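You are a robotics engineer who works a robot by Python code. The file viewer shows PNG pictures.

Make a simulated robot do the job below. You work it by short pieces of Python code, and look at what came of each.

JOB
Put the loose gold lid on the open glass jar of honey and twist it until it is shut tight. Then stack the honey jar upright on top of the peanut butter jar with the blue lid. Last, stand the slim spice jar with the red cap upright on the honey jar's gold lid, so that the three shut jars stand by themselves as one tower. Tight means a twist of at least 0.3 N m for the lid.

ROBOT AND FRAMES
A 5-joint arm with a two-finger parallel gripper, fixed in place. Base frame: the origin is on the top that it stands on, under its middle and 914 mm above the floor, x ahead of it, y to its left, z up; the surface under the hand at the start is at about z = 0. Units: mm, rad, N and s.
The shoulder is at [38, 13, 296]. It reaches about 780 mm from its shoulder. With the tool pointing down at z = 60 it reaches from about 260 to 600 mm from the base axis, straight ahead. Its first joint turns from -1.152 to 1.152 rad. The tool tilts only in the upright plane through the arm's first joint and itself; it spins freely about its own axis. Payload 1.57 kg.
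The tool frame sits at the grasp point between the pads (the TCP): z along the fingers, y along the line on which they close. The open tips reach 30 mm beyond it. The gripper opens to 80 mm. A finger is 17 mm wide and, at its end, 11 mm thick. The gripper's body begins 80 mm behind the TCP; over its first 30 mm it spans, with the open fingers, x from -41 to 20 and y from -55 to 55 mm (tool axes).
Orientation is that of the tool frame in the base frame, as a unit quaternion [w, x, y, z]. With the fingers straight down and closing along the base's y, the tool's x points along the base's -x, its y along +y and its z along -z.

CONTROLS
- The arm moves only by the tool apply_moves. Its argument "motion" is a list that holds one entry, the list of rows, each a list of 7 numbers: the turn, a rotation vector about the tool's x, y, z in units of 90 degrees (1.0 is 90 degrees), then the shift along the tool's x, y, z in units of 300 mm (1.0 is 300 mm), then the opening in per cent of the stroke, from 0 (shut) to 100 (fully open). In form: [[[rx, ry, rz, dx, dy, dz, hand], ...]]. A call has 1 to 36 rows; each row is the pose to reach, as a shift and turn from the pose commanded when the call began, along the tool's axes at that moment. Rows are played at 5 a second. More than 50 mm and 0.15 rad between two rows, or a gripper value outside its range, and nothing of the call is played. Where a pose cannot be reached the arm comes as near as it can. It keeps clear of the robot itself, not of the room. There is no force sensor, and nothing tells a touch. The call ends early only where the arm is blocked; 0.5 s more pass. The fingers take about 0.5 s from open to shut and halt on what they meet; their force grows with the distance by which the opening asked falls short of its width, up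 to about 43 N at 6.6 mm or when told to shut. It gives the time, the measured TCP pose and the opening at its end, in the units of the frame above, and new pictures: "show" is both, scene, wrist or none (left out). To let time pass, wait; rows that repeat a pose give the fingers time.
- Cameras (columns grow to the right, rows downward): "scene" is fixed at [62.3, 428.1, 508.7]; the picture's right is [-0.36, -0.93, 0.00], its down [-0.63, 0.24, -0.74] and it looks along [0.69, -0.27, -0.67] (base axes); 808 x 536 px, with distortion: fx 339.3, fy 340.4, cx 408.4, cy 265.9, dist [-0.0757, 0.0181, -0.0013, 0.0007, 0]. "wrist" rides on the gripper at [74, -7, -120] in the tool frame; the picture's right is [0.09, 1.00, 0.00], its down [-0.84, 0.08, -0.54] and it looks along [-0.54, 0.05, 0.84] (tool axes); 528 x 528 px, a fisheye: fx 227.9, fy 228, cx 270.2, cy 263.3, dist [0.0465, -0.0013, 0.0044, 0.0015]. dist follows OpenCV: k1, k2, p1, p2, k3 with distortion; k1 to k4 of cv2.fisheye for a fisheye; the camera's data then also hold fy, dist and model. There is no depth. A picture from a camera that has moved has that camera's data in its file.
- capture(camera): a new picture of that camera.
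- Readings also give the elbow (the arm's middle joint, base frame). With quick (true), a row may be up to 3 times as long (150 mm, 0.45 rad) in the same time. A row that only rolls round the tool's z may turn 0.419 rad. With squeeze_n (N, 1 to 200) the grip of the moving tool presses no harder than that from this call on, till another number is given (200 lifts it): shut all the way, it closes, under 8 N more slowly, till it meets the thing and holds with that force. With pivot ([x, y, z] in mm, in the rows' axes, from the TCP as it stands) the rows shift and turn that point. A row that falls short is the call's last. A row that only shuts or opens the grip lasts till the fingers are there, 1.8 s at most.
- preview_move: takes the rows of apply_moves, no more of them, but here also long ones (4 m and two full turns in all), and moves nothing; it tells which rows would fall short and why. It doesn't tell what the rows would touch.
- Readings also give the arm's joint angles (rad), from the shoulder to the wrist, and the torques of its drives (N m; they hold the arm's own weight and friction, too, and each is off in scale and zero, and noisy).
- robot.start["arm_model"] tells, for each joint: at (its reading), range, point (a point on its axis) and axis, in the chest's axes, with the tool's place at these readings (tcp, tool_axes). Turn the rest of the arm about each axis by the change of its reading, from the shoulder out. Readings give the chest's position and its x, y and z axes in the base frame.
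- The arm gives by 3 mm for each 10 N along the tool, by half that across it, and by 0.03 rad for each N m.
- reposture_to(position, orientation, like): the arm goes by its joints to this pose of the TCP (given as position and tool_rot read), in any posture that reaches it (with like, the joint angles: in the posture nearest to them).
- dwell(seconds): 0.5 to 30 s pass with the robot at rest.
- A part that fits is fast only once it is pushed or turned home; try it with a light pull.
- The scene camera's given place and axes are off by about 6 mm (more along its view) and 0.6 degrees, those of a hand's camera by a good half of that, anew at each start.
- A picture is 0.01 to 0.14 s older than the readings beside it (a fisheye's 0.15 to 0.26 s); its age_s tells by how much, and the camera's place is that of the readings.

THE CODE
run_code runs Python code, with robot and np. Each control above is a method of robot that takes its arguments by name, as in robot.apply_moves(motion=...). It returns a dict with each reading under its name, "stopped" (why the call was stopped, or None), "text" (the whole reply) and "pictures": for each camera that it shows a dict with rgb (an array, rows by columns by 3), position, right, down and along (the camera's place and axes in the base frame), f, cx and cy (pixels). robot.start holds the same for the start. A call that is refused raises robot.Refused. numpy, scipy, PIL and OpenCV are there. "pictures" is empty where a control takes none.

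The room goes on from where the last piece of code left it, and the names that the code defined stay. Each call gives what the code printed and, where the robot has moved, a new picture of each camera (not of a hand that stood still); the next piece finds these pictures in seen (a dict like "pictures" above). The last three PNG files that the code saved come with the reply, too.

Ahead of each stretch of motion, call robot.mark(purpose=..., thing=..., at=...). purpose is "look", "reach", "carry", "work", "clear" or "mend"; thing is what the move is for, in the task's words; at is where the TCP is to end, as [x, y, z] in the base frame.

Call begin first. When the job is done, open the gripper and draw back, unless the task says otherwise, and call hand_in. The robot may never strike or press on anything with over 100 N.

Request:
begin()

```text
The code runs in /workdir/runs/start0.
time: 0.0
position: [408.8, 142.3, 350.3]
tool_rot: [0.0, 0.0, 1.0, 0.001]
gripper_width: 80.2
joint angles: [-0.335, 0.264, 0.0, 1.295, 0.0, 1.581, 0.335]
joint torques: [-0.11, -7.47, 0.37, -3.24, -0.01, 0.05, -0.02]
elbow: [123.2, 42.2, 538.2]
chest position: [0.4, 0.2, 296.1]
chest axes: [[1.0, 0.0, 0.0], [0.0, 1.0, 0.0], [0.0, 0.0, 1.0]]
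at 0 s; pictures: scene, wrist
```

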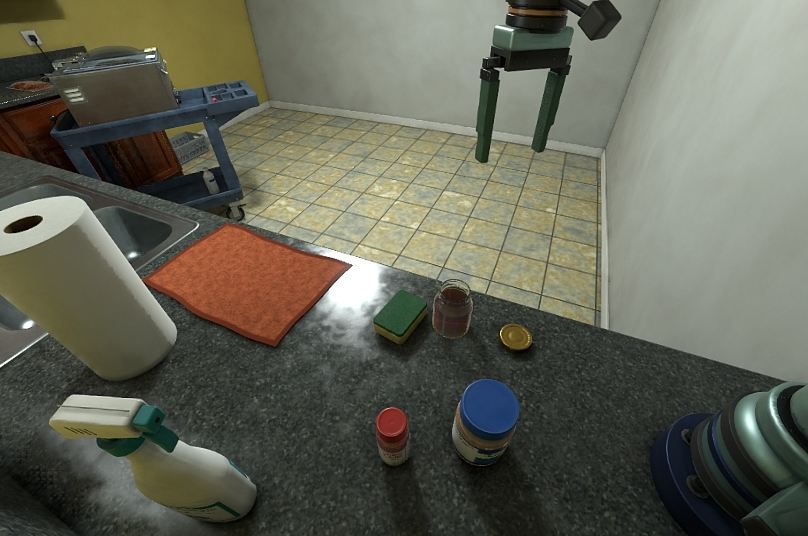

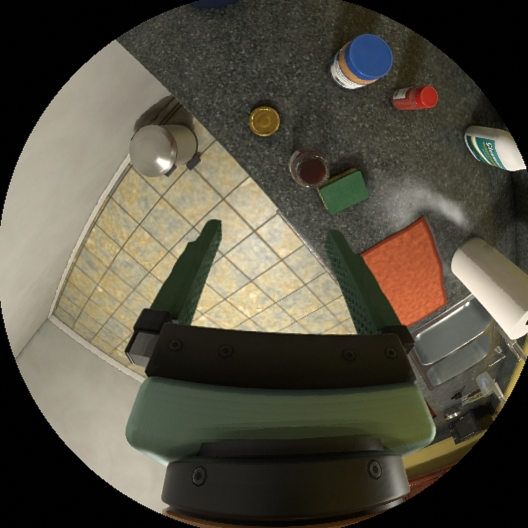

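```python
import numpy as np, cv2
from PIL import Image
S=robot.start
for k,v in S.items():
    if k!='pictures': print(k,v)
for c,p in S['pictures'].items():
    print(c,{k:v for k,v in p.items() if k!='rgb'},p['rgb'].shape)
def crop(img,x0,y0,x1,y1,s,name):
    im=Image.fromarray(img[y0:y1,x0:x1]).resize(((x1-x0)*s,(y1-y0)*s),Image.BICUBIC)
    im.save(name)
crop(S['pictures']['scene']['rgb'],350,260,560,480,5,'a.png')
crop(S['pictures']['wrist']['rgb'],230,20,460,230,5,'b.png')
```

```text
stopped None
text time: 0.0
position: [408.8, 142.3, 350.3]
tool_rot: [0.0, 0.0, 1.0, 0.001]
gripper_width: 80.2
joint angles: [-0.335, 0.264, 0.0, 1.295, 0.0, 1.581, 0.335]
joint torques: [-0.11, -7.47, 0.37, -3.24, -0.01, 0.05, -0.02]
elbow: [123.2, 42.2, 538.2]
chest position: [0.4, 0.2, 296.1]
chest axes: [[1.0, 0.0, 0.0], [0.0, 1.0, 0.0], [0.0, 0.0, 1.0]]
time 0.0
position [408.8, 142.3, 350.3]
tool_rot [0.0, 0.0, 1.0, 0.001]
gripper_width 80.2
joint angles [-0.335, 0.264, 0.0, 1.295, 0.0, 1.581, 0.335]
joint torques [-0.11, -7.47, 0.37, -3.24, -0.01, 0.05, -0.02]
elbow [123.2, 42.2, 538.2]
chest position [0.4, 0.2, 296.1]
chest axes [[1.0, 0.0, 0.0], [0.0, 1.0, 0.0], [0.0, 0.0, 1.0]]
arm_model {'at': [-0.3358, 0.26442, 0.0, 1.29591, 0.0, 1.58127, 0.3358], 'range': [[-1.11701, 1.11701], [-1.46608, 2.05949], [0.0, 0.0], [0.03491, 2.56563], [0.0, 0.0], [-1.8675, 2.16421], [-3.00197, 3.00197]], 'point': [[0.0, 0.0, -106.0], [37.8, 13.2, 0.0], [56.8, 19.8, 74.6], [123.1, 42.9, 242.4], [214.2, 74.7, 267.3], [408.3, 142.5, 269.5], [408.3, 142.5, 209.5]], 'axis': [[0.0, 0.0, -1.0], [-0.3295, 0.9441, 0.0], [0.0, 0.0, 0.0], [-0.3295, 0.9441, 0.0], [0.0, 0.0, 0.0], [-0.3295, 0.9441, 0.0], [0.0001, 0.0, -1.0]], 'slides': [False, False, False, False, False, False, False], 'tcp': [408.3, 142.5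, 54.5], 'tool_axes': [[-1.0, 0.0, -0.0001], [0.0, 1.0, 0.0], [0.0001, 0.0, -1.0]]}
scene {'position': array([ 62.3, 428.1, 508.7]), 'right': array([-0.3612, -0.9325,  0.    ]), 'down': array([-0.6261,  0.2425, -0.7411]), 'along': array([ 0.691 , -0.2677, -0.6714]), 'f': 339.3, 'cx': 408.4, 'cy': 265.9, 'fy': 340.4, 'dist': array([-0.0757,  0.0181, -0.0013,  0.0007,  0.    ]), 'model': 'radial', 'age_s': 0.131} (536, 808, 3)
wrist {'position': array([335.3, 135.3, 469.8]), 'right': array([-9.170e-02,  9.957e-01,  2.000e-04]), 'down': array([0.8369, 0.0769, 0.542 ]), 'along': array([ 0.5397,  0.05  , -0.8404]), 'f': 227.9, 'cx': 270.2, 'cy': 263.3, 'fy': 228.0, 'dist': array([ 0.0465, -0.0013,  0.0044,  0.0015]), 'model': 'fisheye', 'age_s': 0.203} (528, 528, 3)
at 0 s; pictures: a.png, b.png
```

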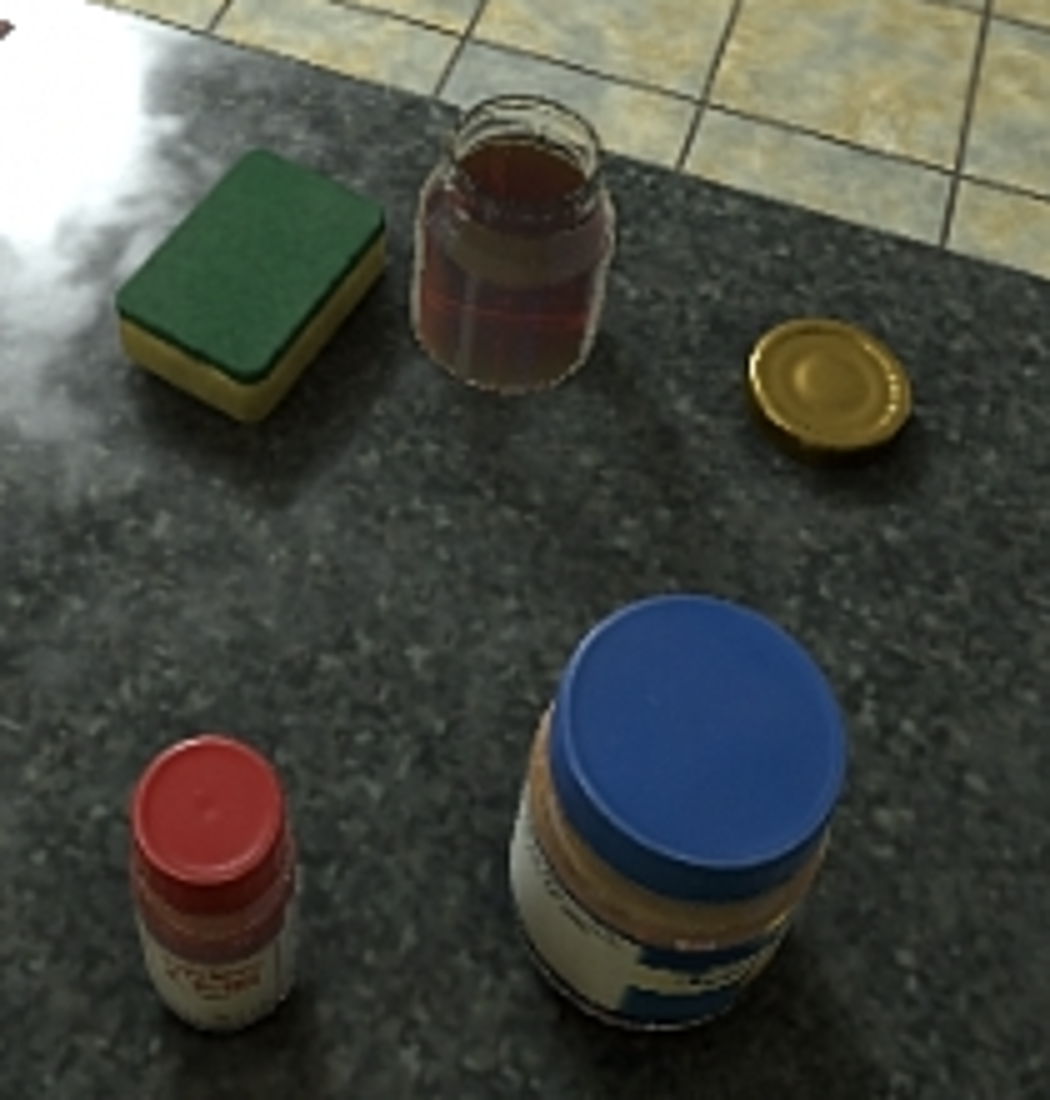

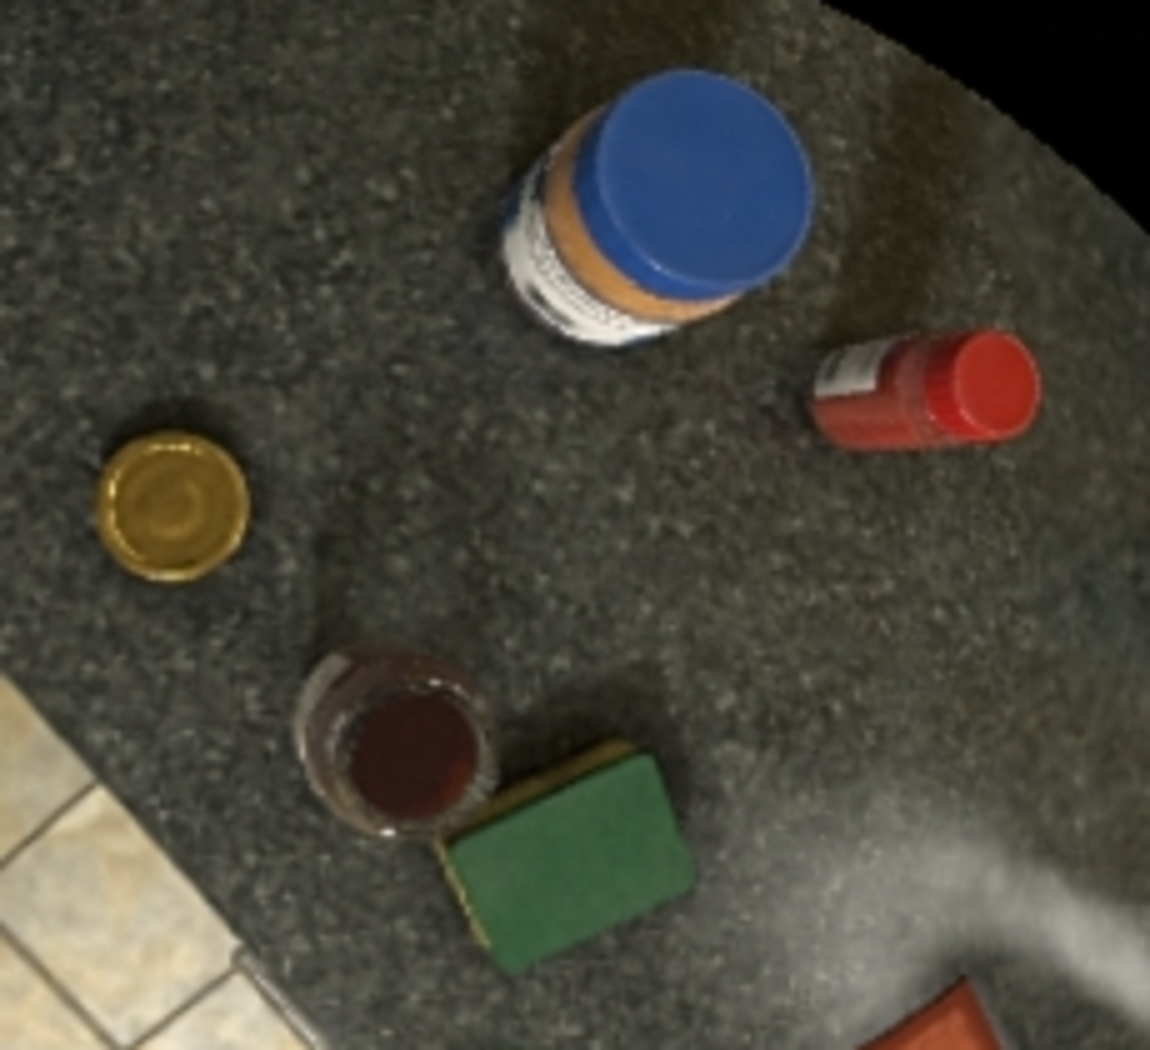

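```python
from scipy.spatial.transform import Rotation as Rot
from scipy.optimize import least_squares
def Kof(p): return np.array([[p['f'],0,p['cx']],[0,p['fy'],p['cy']],[0,0,1.]])
def Rof(p): return np.array([p['right'],p['down'],p['along']],float)
def ray(p,uv):
    uv=np.array(uv,float).reshape(-1,1,2)
    if p['model']=='fisheye':
        xy=(uv.reshape(-1,2)-[p['cx'],p['cy']])/[p['f'],p['fy']]
        rd=np.linalg.norm(xy,axis=1); th=rd.copy(); k=p['dist']
        for i in range(30): th=rd/(1+k[0]*th**2+k[1]*th**4+k[2]*th**6+k[3]*th**8)
        d=np.c_[xy/rd[:,None]*np.sin(th)[:,None],np.cos(th)]
    else:
        xy=cv2.undistortPoints(uv,Kof(p),np.array(p['dist'])).reshape(-1,2)
        d=np.c_[xy,np.ones(len(xy))]
    d=d@Rof(p); return d/np.linalg.norm(d,axis=1)[:,None]
def proj(p,P):
    P=np.array(P,float).reshape(-1,3); c=(P-p['position'])@Rof(p).T; k=p['dist']
    if p['model']=='fisheye':
        r=np.hypot(c[:,0],c[:,1]); th=np.arctan2(r,c[:,2]); rd=th*(1+k[0]*th**2+k[1]*th**4+k[2]*th**6+k[3]*th**8)
        xy=c[:,:2]/r[:,None]*rd[:,None]
    else:
        x=c[:,0]/c[:,2];y=c[:,1]/c[:,2];r2=x*x+y*y; rad=1+k[0]*r2+k[1]*r2*r2+k[4]*r2**3
        xy=np.c_[x*rad+2*k[2]*x*y+k[3]*(r2+2*x*x), y*rad+k[2]*(r2+2*y*y)+2*k[3]*x*y]
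    return xy*[p['f'],p['fy']]+[p['cx'],p['cy']]
def onz(p,uv,z):
    d=ray(p,uv); t=(z-p['position'][2])/d[:,2]; return p['position']+d*t[:,None]
def tri(obs):
    A=np.zeros((3,3));b=np.zeros(3)
    for p,uv in obs:
        d=ray(p,uv)[0]; M=np.eye(3)-np.outer(d,d); A+=M; b+=M@p['position']
    X=np.linalg.solve(A,b)
    return X,[float(np.linalg.norm(np.cross(X-p['position'],ray(p,uv)[0]))) for p,uv in obs]
sc0=S['pictures']['scene']; wr0=S['pictures']['wrist']
def cs(x,y): return (350+(x+.5)/5-.5,260+(y+.5)/5-.5)
def cw(x,y): return (230+(x+.5)/5-.5,20+(y+.5)/5-.5)
np.set_printoptions(precision=2,suppress=True)
for n,a,b in [('lid',(830,383),(173,505)),('pb',(701,730),(703,178)),('spice',(208,806),(996,384)),('honeytop',(527,145),(412,752)),('sponge c1',(253,148),(510,975)),('sponge c2',(388,212),(443,848)),('sponge c3',(248,385),(652,750)),('sponge c4',(114,303),(698,885))]:
    print(n,tri([(sc0,cs(*a)),(wr0,cw(*b))]))
```

```text
lid (array([319.86, 125.22,  26.24]), [3.184415728978555, 3.1844157289785526])
pb (array([197.2 , 268.55, 115.61]), [2.497715268204625, 2.4977152682046038])
spice (array([226.67, 384.35, 107.15]), [2.1211731556304056, 2.121173155630478])
honeytop (array([393.7 , 211.33, 103.53]), [6.1166633438409965, 6.116663343840987])
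sponge c1 (array([486.14, 277.58,  38.44]), [3.6552456073886064, 3.6552456073885256])
sponge c2 (array([438.08, 241.16,  37.11]), [4.456510480893506, 4.456510480893523])
sponge c3 (array([385.6 , 316.68,  36.16]), [3.1661025034221035, 3.166102503422249])
sponge c4 (array([435.86, 349.36,  36.44]), [2.4909794807190133, 2.4909794807190306])
at 0 s; pictures: none, as the robot has not moved
```

```python
def ortho(p,x0,x1,y0,y1,z=0,res=1.0):
    xs=np.arange(x0,x1,res); ys=np.arange(y0,y1,res)
    X,Y=np.meshgrid(xs,ys[::-1]) # image: right=+x, up=+y
    uv=proj(p,np.c_[X.ravel(),Y.ravel(),np.full(X.size,z)]).astype(np.float32).reshape(X.shape+(2,))
    return cv2.remap(p['rgb'],uv[...,0],uv[...,1],cv2.INTER_CUBIC)
a=ortho(sc0,50,750,-50,650); b=ortho(wr0,50,750,-50,650)
Image.fromarray(np.clip(np.hstack([a,b])*1.5,0,255).astype(np.uint8)).save('a.png')
crop(sc0['rgb'],450,0,640,180,5,'b.png')
crop(wr0['rgb'],110,190,450,420,3,'c.png')
```

```text
at 0 s; pictures: a.png, b.png, c.png
```

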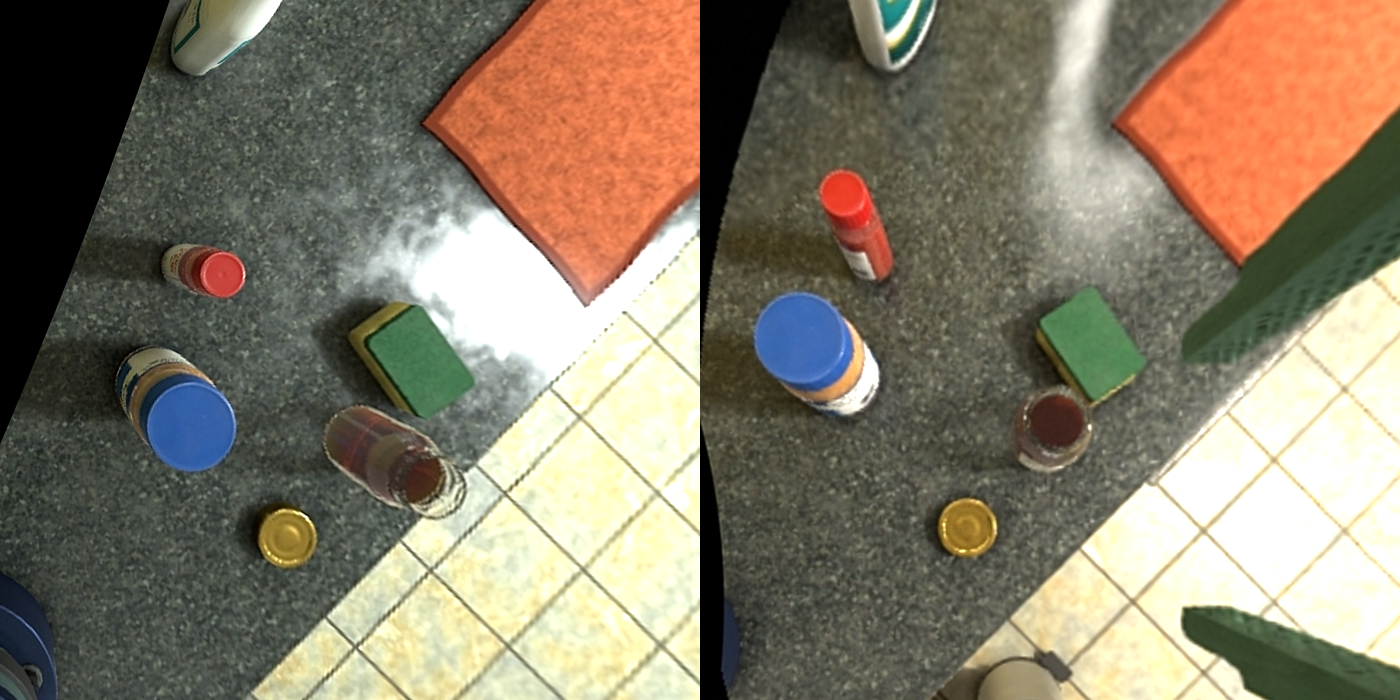

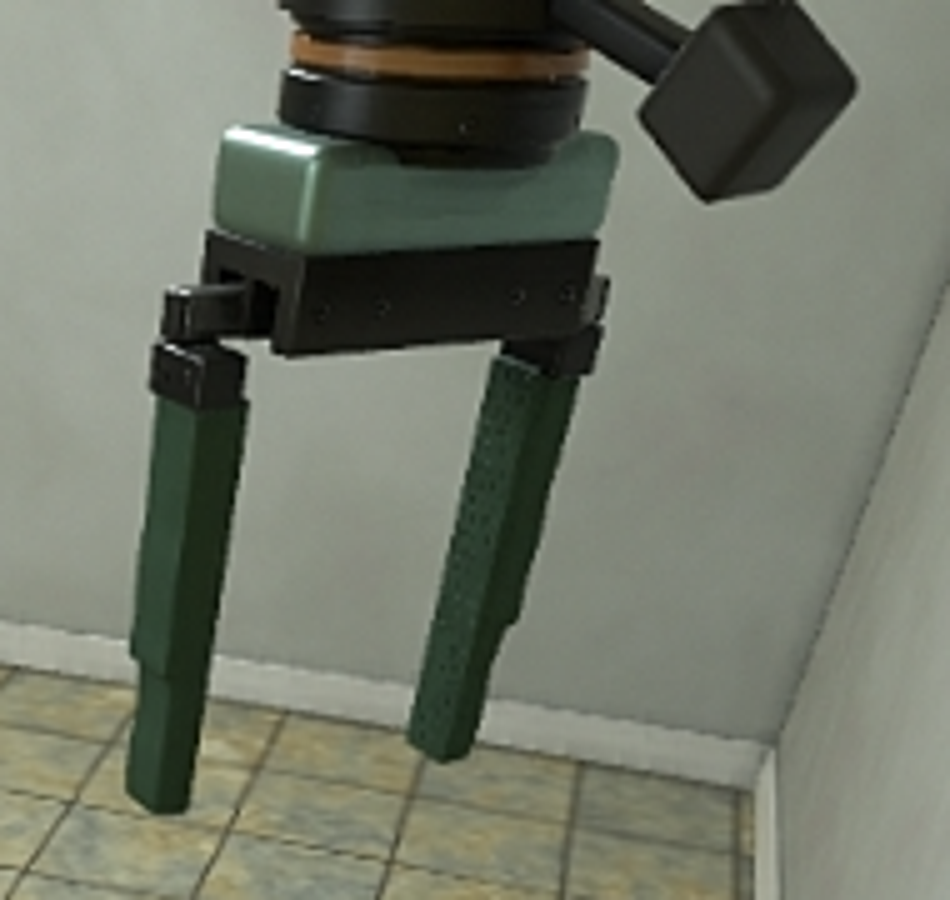

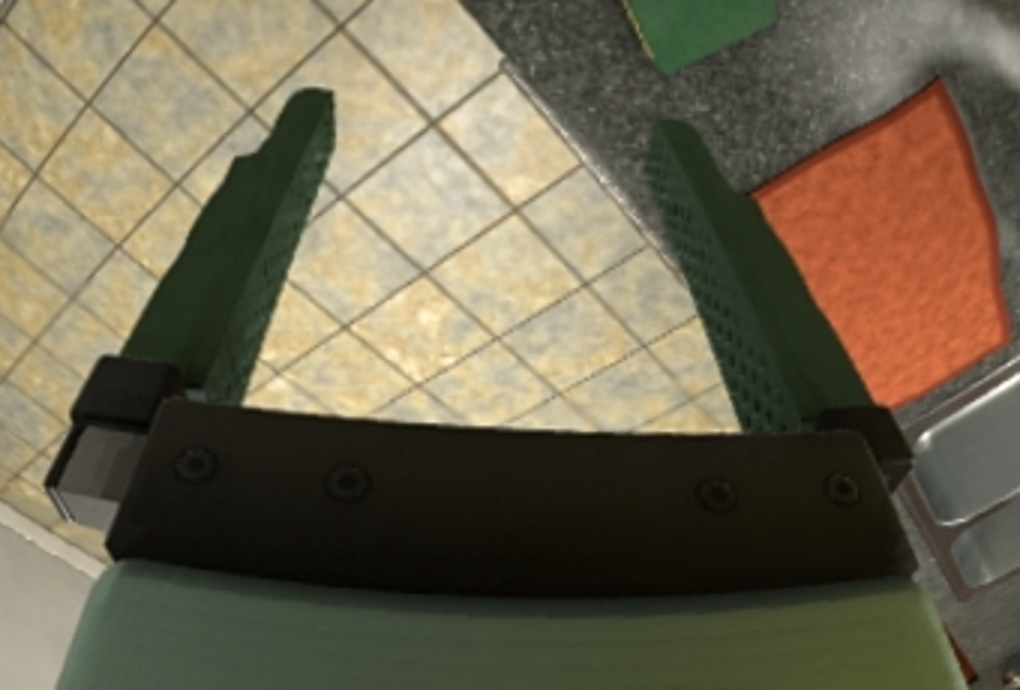

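```python
def q2R(q): return Rot.from_quat([q[1],q[2],q[3],q[0]]).as_matrix()
def gray(img):
    g=np.log(img.astype(np.float32).mean(2)+8)
    return cv2.GaussianBlur(g,(0,0),0.9)-cv2.GaussianBlur(g,(0,0),5)
OX0,OX1,OY0,OY1=50,750,-80,650
def match(pa,pb,h=20,srch=22,step=25,thr=0.55,z=0):
    A=ortho(pa,OX0,OX1,OY0,OY1,z);B=ortho(pb,OX0,OX1,OY0,OY1,z)
    def ok(I):
        f=cv2.GaussianBlur(I.astype(np.float32),(0,0),2); m=f.mean(2)
        return ((f.max(2)-f.min(2))<0.33*m+4)&(m>15)&(m<150)
    oa,ob=ok(A),ok(B); a=gray(A);b=gray(B); out=[]
    H,W=a.shape
    for r in range(h+srch,H-h-srch,step):
        for c in range(h+srch,W-h-srch,step):
            if oa[r-h:r+h+1,c-h:c+h+1].mean()<0.99: continue
            t=a[r-h:r+h+1,c-h:c+h+1]; s=b[r-h-srch:r+h+srch+1,c-h-srch:c+h+srch+1]
            m=cv2.matchTemplate(s,t,cv2.TM_CCOEFF_NORMED); _,mx,_,(j,i)=cv2.minMaxLoc(m)
            if mx<thr or i in(0,2*srch) or j in (0,2*srch): continue
            dj=0.5*(m[i,j-1]-m[i,j+1])/(m[i,j-1]-2*mx+m[i,j+1]); di=0.5*(m[i-1,j]-m[i+1,j])/(m[i-1,j]-2*mx+m[i+1,j])
            r2,c2=r+i-srch,c+j-srch
            if ob[r2-h:r2+h+1,c2-h:c2+h+1].mean()<0.99: continue
            Pa=[OX0+c,OY1-1-r,z]; Pb=[OX0+c2+dj,OY1-1-(r2+di),z]
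            out.append((proj(pa,Pa)[0],proj(pb,Pb)[0],mx,np.array(Pa),np.array(Pb)))
    return out
M=match(sc0,wr0,thr=0.45)
print(len(M))
for m in M[::4]: print(m[3][:2],m[4][:2]-m[3][:2],round(m[2],2))
Rt=q2R(S['tool_rot']); print((wr0['position']-S['position'])@Rt, Rof(wr0)@Rt)
T=np.array(S['position'])
for sy in (1,-1):
    for sx in (1,-1):
        P=T+Rt@np.array([sx*8.5,sy*40,30]); print(sx,sy,(proj(sc0,P)[0]-[450,0]+.5)*5-.5,(proj(wr0,P)[0]-[110,190]+.5)*3-.5)
```

```text
169
[342 607] [-5.92 -0.75] 0.7
[317 582] [-5.92 -0.38] 0.75
[467 582] [-7.44 -3.13] 0.51
[292 557] [-6.04  0.14] 0.67
[392 557] [-7.19 -1.61] 0.69
[292 532] [-6.59  0.23] 0.68
[392 532] [-7.64 -1.75] 0.68
[292 507] [-7.14  0.5 ] 0.79
[392 507] [-7.7  -1.18] 0.68
[342 482] [-7.63 -0.26] 0.87
[267 457] [-7.49  1.12] 0.87
[367 457] [-8.16 -0.63] 0.85
[267 432] [-7.81  1.14] 0.89
[367 432] [-8.58 -0.35] 0.86
[342 407] [-8.63 -0.1 ] 0.87
[317 382] [-8.82  0.61] 0.89
[417 382] [-9.67 -1.01] 0.71
[392 357] [-9.72 -0.18] 0.83
[367 332] [-10.07   0.15] 0.87
[342 307] [-10.23   0.8 ] 0.88
[342 282] [-10.56   0.94] 0.91
[367 257] [-11.33   0.87] 0.77
[ 92 207] [-10.18   4.46] 0.83
[317 207] [-11.35   1.87] 0.94
[142 182] [-10.69   3.92] 0.94
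[117 157] [-11.07   4.27] 0.95
[217 157] [-11.25   3.27] 0.95
[142 132] [-11.34   4.17] 0.93
[242 132] [-11.82   3.17] 0.96
[117 107] [-11.62   4.6 ] 0.92
[217 107] [-11.96   3.82] 0.96
[117  82] [-11.98   4.83] 0.95
[217  82] [-12.24   4.03] 0.96
[117  57] [-12.14   4.98] 0.92
[217  57] [-12.61   4.21] 0.94
[317  57] [-13.55   3.56] 0.93
[142  32] [-12.59   5.  ] 0.92
[242  32] [-13.11   4.32] 0.95
[342  32] [-13.5    3.18] 0.87
[192   7] [-13.11   5.03] 0.96
[292   7] [-13.9    4.22] 0.93
[192 -18] [-13.51   5.23] 0.93
[292 -18] [-14.49   4.85] 0.79
[  73.5    -6.76 -119.51] [[ 0.09  1.    0.  ]
 [-0.84  0.08 -0.54]
 [-0.54  0.05  0.84]]
1 1 [216.35 810.38] [649.11 126.71]
-1 1 [181.46 783.38] [635.31 186.71]
1 -1 [470.77 767.07] [319.2   98.56]
-1 -1 [431.54 742.43] [320.68 161.13]
at 0 s; pictures: none, as the robot has not moved
```

```python
R0=np.diag([-1.,1,-1])
def Ryaw(psi): return Rot.from_rotvec([0,0,psi]).as_matrix()@R0
cmd={'p':np.array([408.5,142.4,350.5]),'psi':0.0,'g':100.}
log=[]
def rows_for(path):
    Rc=Ryaw(cmd['psi']); rows=[]
    for p,psi,g in path:
        d=Rc.T@(np.array(p,float)-cmd['p'])/300
        rows.append([0.,0.,float(-(psi-cmd['psi'])/(np.pi/2)),*map(float,d),float(g)])
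    return rows
def show(r):
    R=q2R(r['tool_rot']); Y=R@R0.T; 
    print('t',r['time'],'pos',r['position'],'yaw %.3f'%np.arctan2(Y[1,0],Y[0,0]),'zaxis',np.round(R[:,2],3).tolist(),'w',r['gripper_width'],'stopped',r['stopped'])
    print('  q',r['joint angles'],'tau',r['joint torques'])
def go(path,show_='none',**kw):
    r=robot.apply_moves(motion=[rows_for(path)],show=show_,**kw)
    p,psi,g=path[-1]; cmd.update(p=np.array(p,float),psi=psi,g=g)
    log.append(r); show(r); return r
def ease(n,a=0.25):
    t=(np.arange(n)+.5)/n; v=np.minimum(1,np.minimum(t,1-t)/a); s=np.cumsum(v); return s/s[-1]
def line(p,psi=None,g=None,n=8,a=0.25):
    psi=cmd['psi'] if psi is None else psi; g=cmd['g'] if g is None else g
    return [(cmd['p']+(np.array(p,float)-cmd['p'])*s,cmd['psi']+(psi-cmd['psi'])*s,cmd['g']+(g-cmd['g'])*s) for s in ease(n,a)]
path=line([366,133,240],1.6,n=14,a=0.2)
print(np.abs(np.diff([q[1] for q in path])).max())
print(robot.preview_move(motion=[rows_for(path)])['text'])
robot.mark(purpose='reach',thing='gold lid',at=[322,122,33])
r1=go(path,'both')
print(r1['text'])
```

```text
0.14267515923566898
every row is in reach
t 3.1 pos [366.2, 134.9, 240.8] yaw 1.600 zaxis [0.004, 0.001, -1.0] w 80.2 stopped None
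  q [-0.349, 0.141, 0.0, 1.815, 0.0, 1.183, -1.25] tau [0.25, -6.7, 0.24, -2.93, -0.04, 0.0, -0.03]
time: 3.1
position: [366.2, 134.9, 240.8]
tool_rot: [-0.002, 0.718, -0.697, 0.001]
gripper_width: 80.2
joint angles: [-0.349, 0.141, 0.0, 1.815, 0.0, 1.183, -1.25]
joint torques: [0.25, -6.7, 0.24, -2.93, -0.04, 0.0, -0.03]
elbow: [95.0, 33.8, 547.2]
joints allow a turn about the tool's z of: [4.189, -1.745]
chest position: [0.4, 0.2, 296.1]
chest axes: [[1.0, 0.0, 0.0], [0.0, 1.0, 0.0], [0.0, 0.0, 1.0]]
at 3 s; pictures: scene, wrist
```

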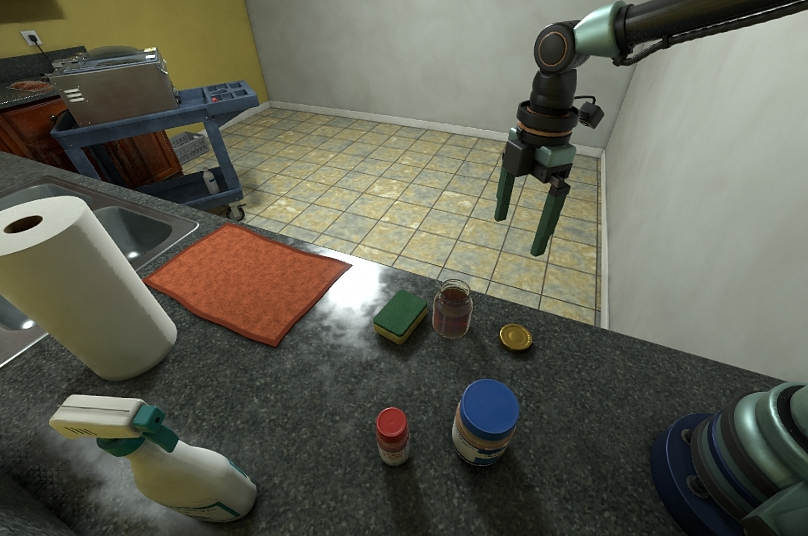

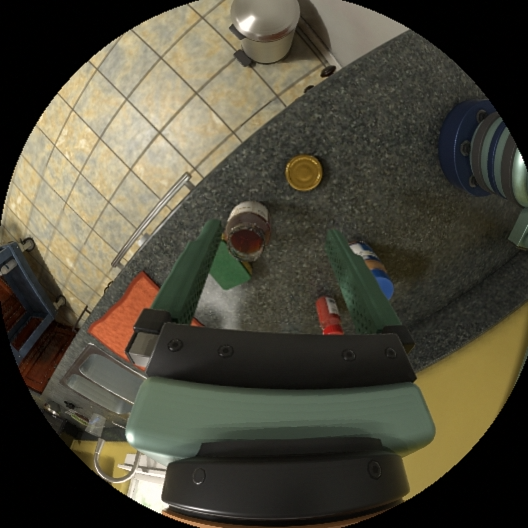

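```python
views=[('s',sc0),('w',wr0),('w',seen['wrist'])]
print(seen['wrist']['position'],r1['pictures']['wrist']['position'],seen['wrist']['along'],r1['pictures']['wrist']['along'])
cal={'s':np.zeros(6),'w':np.zeros(6)}
def corr(p,kind,c=None,extra=None):
    c=cal[kind] if c is None else c
    R=Rof(p); q=dict(p)
    pos=p['position']+c[:3]@R
    R2=Rot.from_rotvec(c[3:]/1000).as_matrix()@R
    if extra is not None:
        pos=pos+extra[:3]; R2=R2@Rot.from_rotvec(extra[3:]/1000).as_matrix()
    q['position']=pos; q['right'],q['down'],q['along']=R2
    return q
extras={}
def V(i): return corr(views[i][1],views[i][0],extra=extras.get(i))
pairs={}
def rematch(prs,**kw):
    for i,j in prs:
        m=match(V(i),V(j),**kw); pairs[(i,j)]=(np.array([x[0] for x in m]),np.array([x[1] for x in m])); print((i,j),len(m),end='; ')
    print()
def bundle():
    wi=[i for i,v in enumerate(views) if v[0]=='w']
    def unpack(x):
        ex={i:x[13+6*k:19+6*k] for k,i in enumerate(wi)}
        return [corr(v[1],v[0],x[:6] if v[0]=='s' else x[6:12],ex.get(i)) for i,v in enumerate(views)],ex
    def res(x,parts=False):
        cams,ex=unpack(x); out=[]
        for (i,j),(a,b) in pairs.items():
            if len(a)==0: continue
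            d=(onz(cams[i],a,x[12])-onz(cams[j],b,x[12]))[:,:2].ravel()/0.5
            out.append(d/np.sqrt(np.sqrt(1+d*d)))
        pri=[x[:3]/[4,4,7],x[3:6]/8,x[6:9]/3,x[9:12]/5,[x[12]/0.5]]+[e/[.5,.5,.5,1.5,1.5,1.5] for e in ex.values()]
        if parts: return out
        return np.concatenate(out+pri)
    s=least_squares(res,np.zeros(13+6*len(wi)))
    x=s.x; cal['s']=x[:6];cal['w']=x[6:12]; extras.clear(); extras.update(unpack(x)[1])
    C=np.linalg.inv(s.jac.T@s.jac); sd=np.sqrt(np.diag(C))
    print('scene',x[:6],sd[:6]);print('wrist',x[6:12],sd[6:12]);print('z0',x[12]);print(extras)
    print('rms',[round(float(np.std(o)*.5),2) for o in res(x,True)])
rematch([(0,1),(0,2),(1,2)],thr=0.6); bundle()
rematch([(0,1),(0,2),(1,2)],thr=0.65,srch=5); bundle()
crop(seen['wrist']['rgb'],200,140,340,290,7,'a.png')
```

```text
[374.3  60.1 362.2] [374.3  60.1 362.2] [-0.07  0.54 -0.84] [-0.07  0.54 -0.84]
(0, 1) 165; (0, 2) 125; (1, 2) 150; 
scene [ 6.59  2.1  -2.8   6.39  1.16 -6.66] [1.83 0.85 2.96 0.65 2.92 2.65]
wrist [-3.85 -0.01 -1.14  6.24  0.18 -4.77] [0.57 0.96 1.71 1.15 2.31 3.3 ]
z0 -0.011941657391210048
{1: array([ -0.06,   0.02,  -0.19,   0.79,  -0.47, -10.75]), 2: array([ 0.13,  0.06,  0.22, -0.99, -1.09, 11.11])}
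rms [0.2, 0.15, 0.19]
(0, 1) 163; (0, 2) 126; (1, 2) 164; 
scene [ 6.54  1.85 -2.84  6.76  1.22 -6.55] [1.83 0.85 2.96 0.68 2.92 2.64]
wrist [-3.76 -0.02 -1.37  6.53  0.43 -4.57] [0.57 0.96 1.71 1.15 2.31 3.3 ]
z0 -0.020256798234067085
{1: array([ -0.07,   0.03,  -0.19,   0.66,  -0.35, -10.79]), 2: array([ 0.13,  0.06,  0.22, -0.9 , -0.93, 11.15])}
rms [0.15, 0.14, 0.19]
at 3 s; pictures: a.png
```

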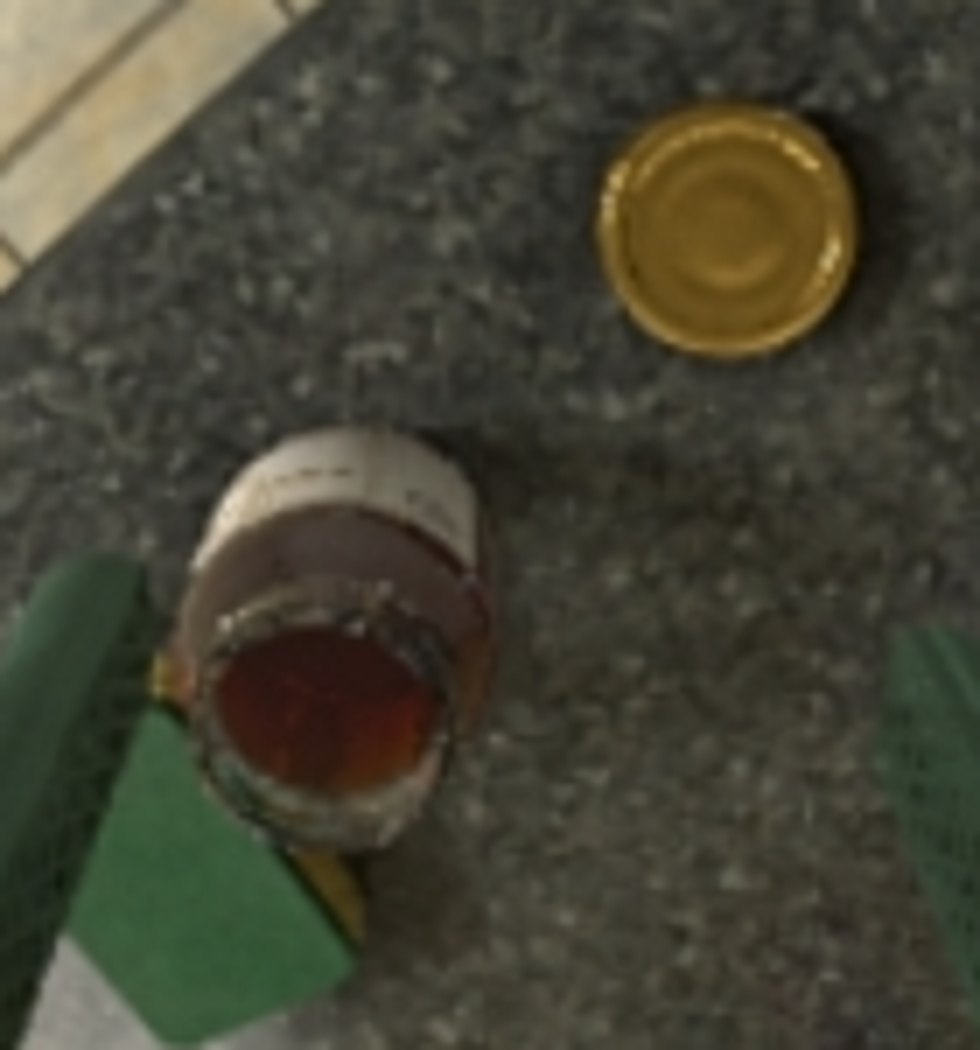

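```python
import inspect
def bundle(verbose=True):
    wi=[i for i,v in enumerate(views) if v[0]=='w']
    def unpack(x):
        ex={i:x[13+6*k:19+6*k] for k,i in enumerate(wi)}
        return [corr(v[1],v[0],x[:6] if v[0]=='s' else x[6:12],ex.get(i)) for i,v in enumerate(views)],ex
    def res(x,parts=False):
        cams,ex=unpack(x); out=[]
        for (i,j),(a,b) in pairs.items():
            if len(a)==0: continue
            d=(onz(cams[i],a,x[12])-onz(cams[j],b,x[12]))[:,:2].ravel()/0.4
            out.append(d/np.sqrt(np.sqrt(1+d*d)))
        pri=[x[:3]/[4,4,7],x[3:6]/8,x[6:9]/3,x[9:12]/5,[x[12]/0.5]]+[e/[.7,.7,.7,2.5,2.5,10] for e in ex.values()]
        if parts: return out
        return np.concatenate(out+pri)
    s=least_squares(res,np.zeros(13+6*len(wi)))
    x=s.x; cal['s']=x[:6];cal['w']=x[6:12]; extras.clear(); extras.update(unpack(x)[1])
    C=np.linalg.inv(s.jac.T@s.jac); sd=np.sqrt(np.diag(C))
    print('scene',x[:6],sd[:6]);print('wrist',x[6:12],sd[6:12]);print('z0',x[12])
    for k,v in extras.items(): print(' ',k,v)
    print('rms',[round(float(np.std(o)*.4),2) for o in res(x,True)])
def corr(p,kind,c=None,extra=None):
    c=cal[kind] if c is None else c
    R=Rof(p); q=dict(p)
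    pos=p['position']+c[:3]@R
    R2=Rot.from_rotvec(c[3:]/1000).as_matrix()@R
    if extra is not None:
        tcp=p['position']-(np.array([73.5,-6.8,-119.5])@CAMT.T)@R
        E=Rot.from_rotvec(extra[3:]/1000).as_matrix()
        pos=tcp+E@(pos-tcp)+extra[:3]; R2=R2@E.T
    q['position']=pos; q['right'],q['down'],q['along']=R2
    return q
CAMT=Rof(wr0)@q2R(S['tool_rot'])
bundle()
def c2(x,y): return (200+(x+.5)/7-.5,140+(y+.5)/7-.5)
X,e=tri([(V(0),cs(830,383)),(V(1),cw(173,505)),(V(2),c2(728,228))]); print(X,e)
print(tri([(V(0),cs(701,730)),(V(1),cw(703,178))]),tri([(V(0),cs(208,806)),(V(1),cw(996,384))]))
```

```text
scene [ 6.52  1.9  -1.65  6.73 -0.77 -8.47] [2.24 0.94 3.36 0.57 3.68 3.36]
wrist [-3.82 -0.71 -1.03  6.17  0.01 -3.5 ] [0.78 1.11 1.91 1.71 2.78 3.8 ]
z0 0.0030555854029784466
  1 [-0.15  0.06 -0.31 -0.37  0.14  6.92]
  2 [  0.27   0.11   0.34   1.66   1.33 -15.33]
rms [0.15, 0.13, 0.17]
[319.1  118.39  11.87] [0.37485892627864303, 0.8165899314275852, 0.5903310439240618]
(array([193.38, 265.29, 108.36]), [0.03408899415060309, 0.034088994150548564]) (array([223.71, 382.32, 101.54]), [0.22601124129414774, 0.22601124129414715])
at 3 s; pictures: none, as the robot has not moved
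```

```python
path=line([319,118,100],3.2,n=14,a=0.2)
print(robot.preview_move(motion=[rows_for(path)])['text'])
robot.mark(purpose='reach',thing='gold lid',at=[319,118,33])
r2=go(path)
```

```text
every row is in reach
t 6.2 pos [319.5, 120.0, 98.9] yaw -3.084 zaxis [-0.002, -0.002, -1.0] w 80.2 stopped None
  q [-0.356, 0.286, 0.0, 2.185, 0.0, 0.674, -2.845] tau [0.06, -6.25, 0.29, -2.28, -0.03, -0.04, -0.02]
at 6 s; pictures: scene, wrist
```

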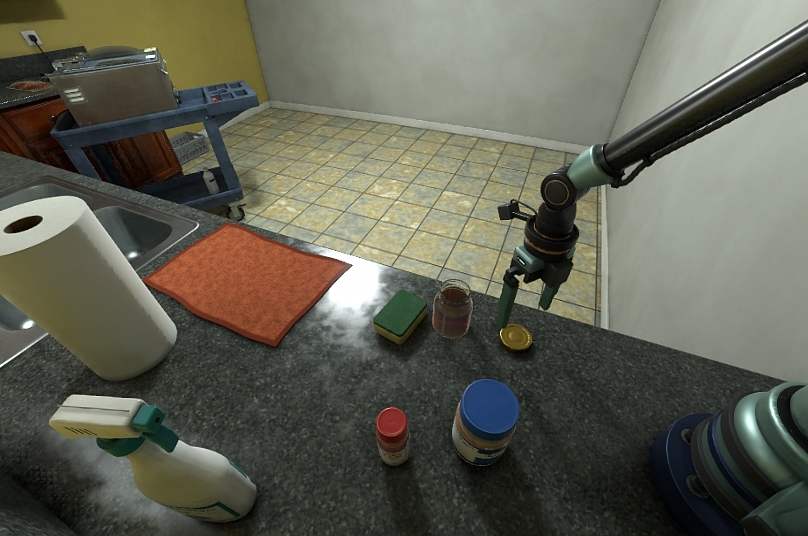

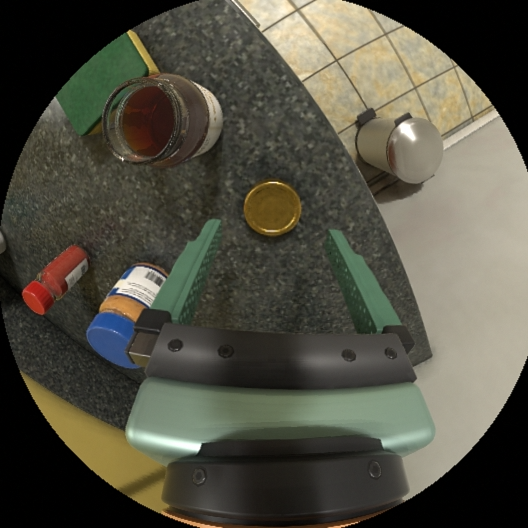

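```python
views.append(('w',seen['wrist'])); sc2=seen['scene']
rematch([(0,3),(1,3),(2,3)],thr=0.6,srch=14,step=15); bundle()
rematch([(0,1),(0,2),(1,2),(0,3),(1,3),(2,3)],thr=0.65,srch=4,step=18); bundle()
crop(seen['wrist']['rgb'],90,55,240,185,7,'a.png')
crop(seen['wrist']['rgb'],205,165,355,275,7,'b.png')
crop(sc0['rgb'],420,270,545,360,9,'c.png')
```

```text
(0, 3) 264; (1, 3) 317; (2, 3) 292; 
scene [ 4.28  2.33 -8.09  5.59 -1.15 -7.52] [1.97 0.8  2.3  0.4  3.46 3.15]
wrist [-2.87  1.52 -4.7   6.37 -0.14 -4.06] [0.54 0.73 1.17 1.4  2.6  3.65]
z0 -0.13449138487626897
  1 [-0.64  0.16 -0.47 -1.5   0.94  8.32]
  2 [  0.87   0.48  -0.82   1.24   1.43 -13.98]
  3 [-0.09 -0.55  1.55 -1.08  0.99 -5.59]
rms [0.13, 0.17, 0.18, 0.18, 0.11, 0.18]
(0, 1) 322; (0, 2) 245; (1, 2) 315; (0, 3) 184; (1, 3) 229; (2, 3) 206; 
scene [ 4.38  1.87 -8.16  6.2  -0.84 -7.91] [1.96 0.79 2.29 0.33 3.45 3.15]
wrist [-2.91  1.49 -4.8   6.53 -0.05 -4.25] [0.54 0.73 1.17 1.39 2.6  3.65]
z0 -0.1421205070692825
  1 [-0.64  0.12 -0.42 -1.21  0.72  8.2 ]
  2 [  0.83   0.51  -0.83   1.22   1.15 -14.16]
  3 [-0.05 -0.55  1.52 -1.07  0.85 -5.71]
rms [0.12, 0.14, 0.17, 0.12, 0.09, 0.17]
at 6 s; pictures: a.png, b.png, c.png
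```

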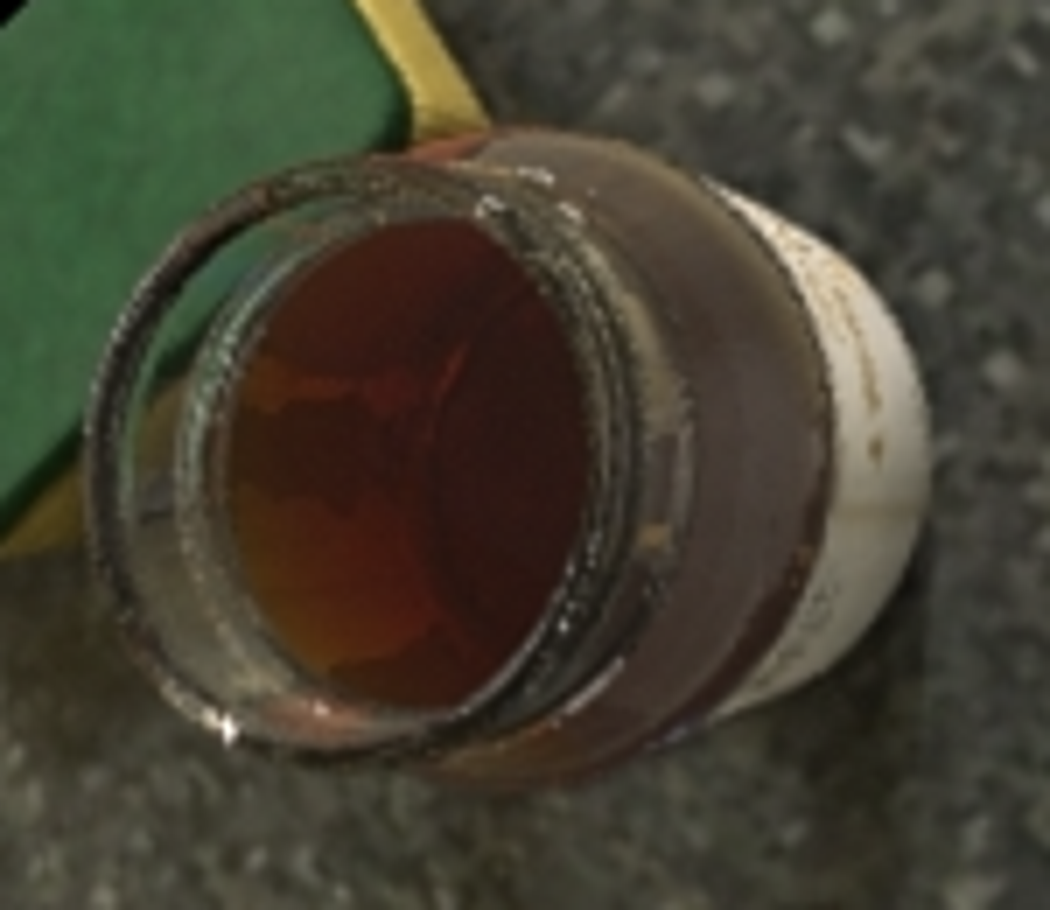

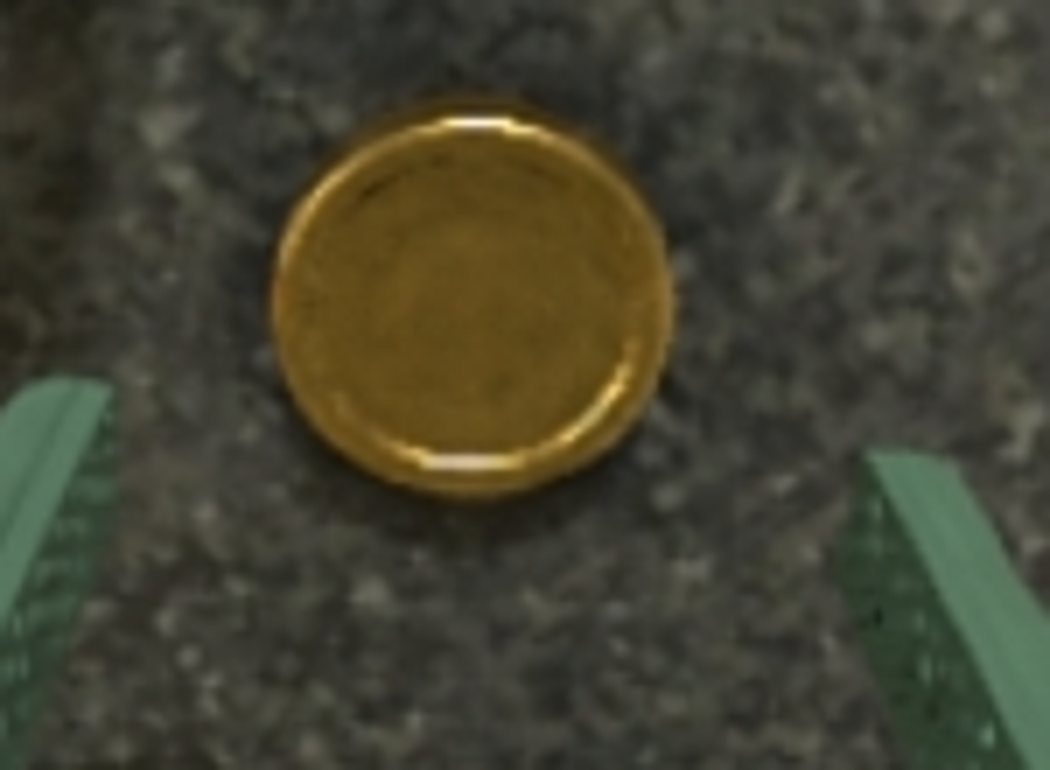

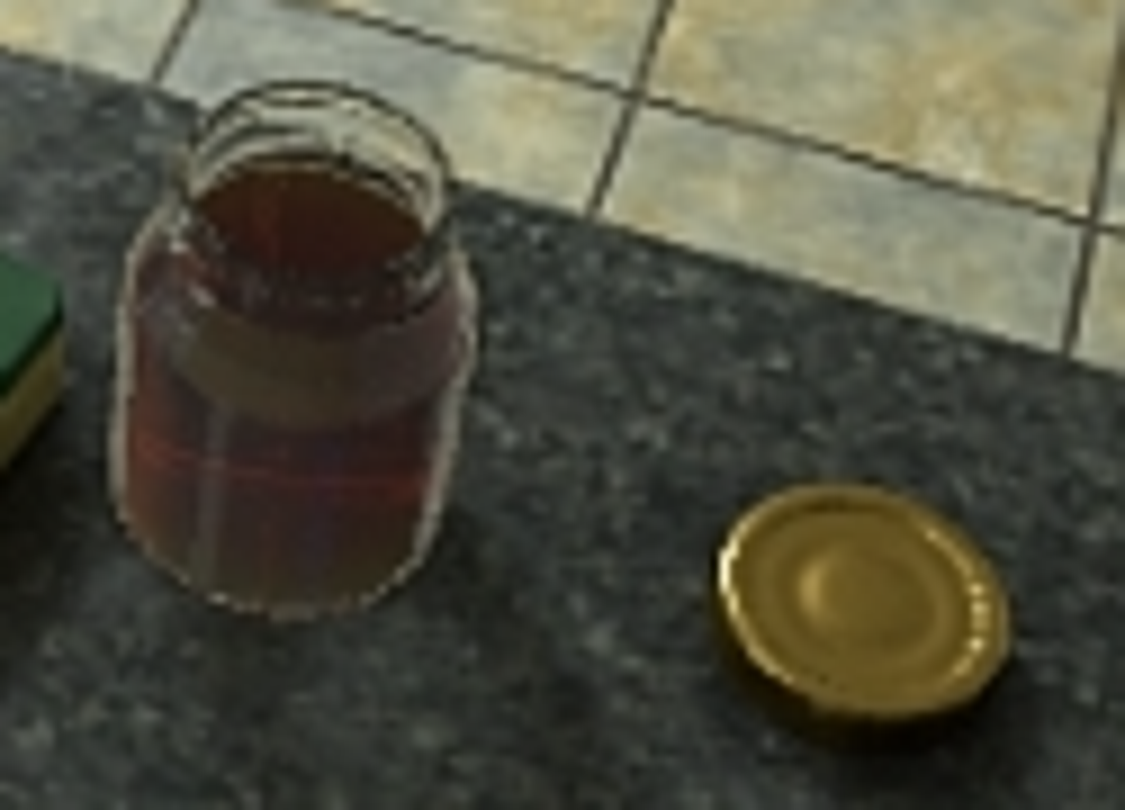

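```python
def un(pts,x0,y0,s): return (np.array(pts,float)+.5)/s-.5+[x0,y0]
def circ(cx,cy,z,r,n=120):
    t=np.linspace(0,2*np.pi,n); return np.c_[cx+r*np.cos(t),cy+r*np.sin(t),np.full(n,z)]
def fitcirc(obs,x0,zfix=None):
    def res(x):
        z=x[2] if zfix is None else zfix
        return np.concatenate([np.linalg.norm(onz(p,uv,z)[:,:2]-x[:2],axis=1)-x[3] for p,uv in obs]+[[(x[2]-x0[2])*1e-4]])
    s=least_squares(res,x0); return s.x,np.std(s.fun)
def overlay(p,curves,x0,y0,x1,y1,s,name,gain=1.3):
    im=np.array(Image.fromarray(p['rgb'][y0:y1,x0:x1]).resize(((x1-x0)*s,(y1-y0)*s),Image.BICUBIC))
    im=np.clip(im*gain,0,255).astype(np.uint8)
    cols=[(0,255,0),(255,0,255),(0,255,255),(255,255,0),(255,0,0),(255,255,255)]
    for k,c in enumerate(curves):
        uv=(proj(p,c)-[x0,y0]+.5)*s-.5
        for u in uv:
            if np.all(np.abs(u)<1e4): cv2.circle(im,(int(round(u[0])),int(round(u[1]))),1,cols[k%6],-1)
    if name: Image.fromarray(im).save(name)
    return im
rim3=un([(83,440),(100,350),(150,265),(220,200),(300,163),(95,560),(130,650),(200,730),(300,765),(637,440),(625,360),(620,570),(560,670),(480,735)],90,55,7)
rim0=un([(305,80),(250,92),(205,130),(186,170),(380,98),(430,140),(450,190)],420,270,9)
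x,e=fitcirc([(V(3),rim3),(V(0),rim0)],[392,207,95,25]); print('rim',x,e); rim=x
lid3=un([(272,300),(290,385),(340,450),(410,488),(475,498),(560,478),(630,420),(672,330)],205,165,7)
lid0=un([(718,570),(745,515),(830,482),(920,500),(990,560),(1012,630),(980,690),(880,718),(790,692),(735,635)],420,270,9)
x,e=fitcirc([(V(3),lid3),(V(0),lid0)],[319,118,12,26]); print('lid',x,e); lid=x
overlay(V(3),[circ(*rim),circ(rim[0],rim[1],0,33),circ(rim[0],rim[1],70,33)],90,55,240,185,7,'a.png')
tcp=np.array(r2['position']);Rt=q2R(r2['tool_rot'])
def fing(tcp,Rt,w=80):
    out=[]
    for sy in(1,-1):
        for sx in (1,-1):
            out+=[tcp+Rt@np.array([sx*8.5,sy*w/2,z]) for z in np.arange(0,30.1,2)]
        out+=[tcp+Rt@np.array([x,sy*w/2,30]) for x in np.arange(-8.5,8.6,1)]
    return np.array(out)
overlay(V(3),[circ(*lid),circ(lid[0],lid[1],0,lid[3]),fing(tcp,Rt)],195,165,365,295,6,'b.png')
p=dict(V(0));p['rgb']=sc2['rgb']
overlay(p,[circ(*rim),circ(rim[0],rim[1],0,33),circ(*lid),circ(lid[0],lid[1],0,lid[3]),fing(tcp,Rt)],420,265,570,360,8,'c.png');
```

```text
rim [394.71 209.88  93.54  26.62] 0.899763823271092
lid [318.37 118.85  12.66  28.75] 0.335432548171032
at 6 s; pictures: a.png, b.png, c.png
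```

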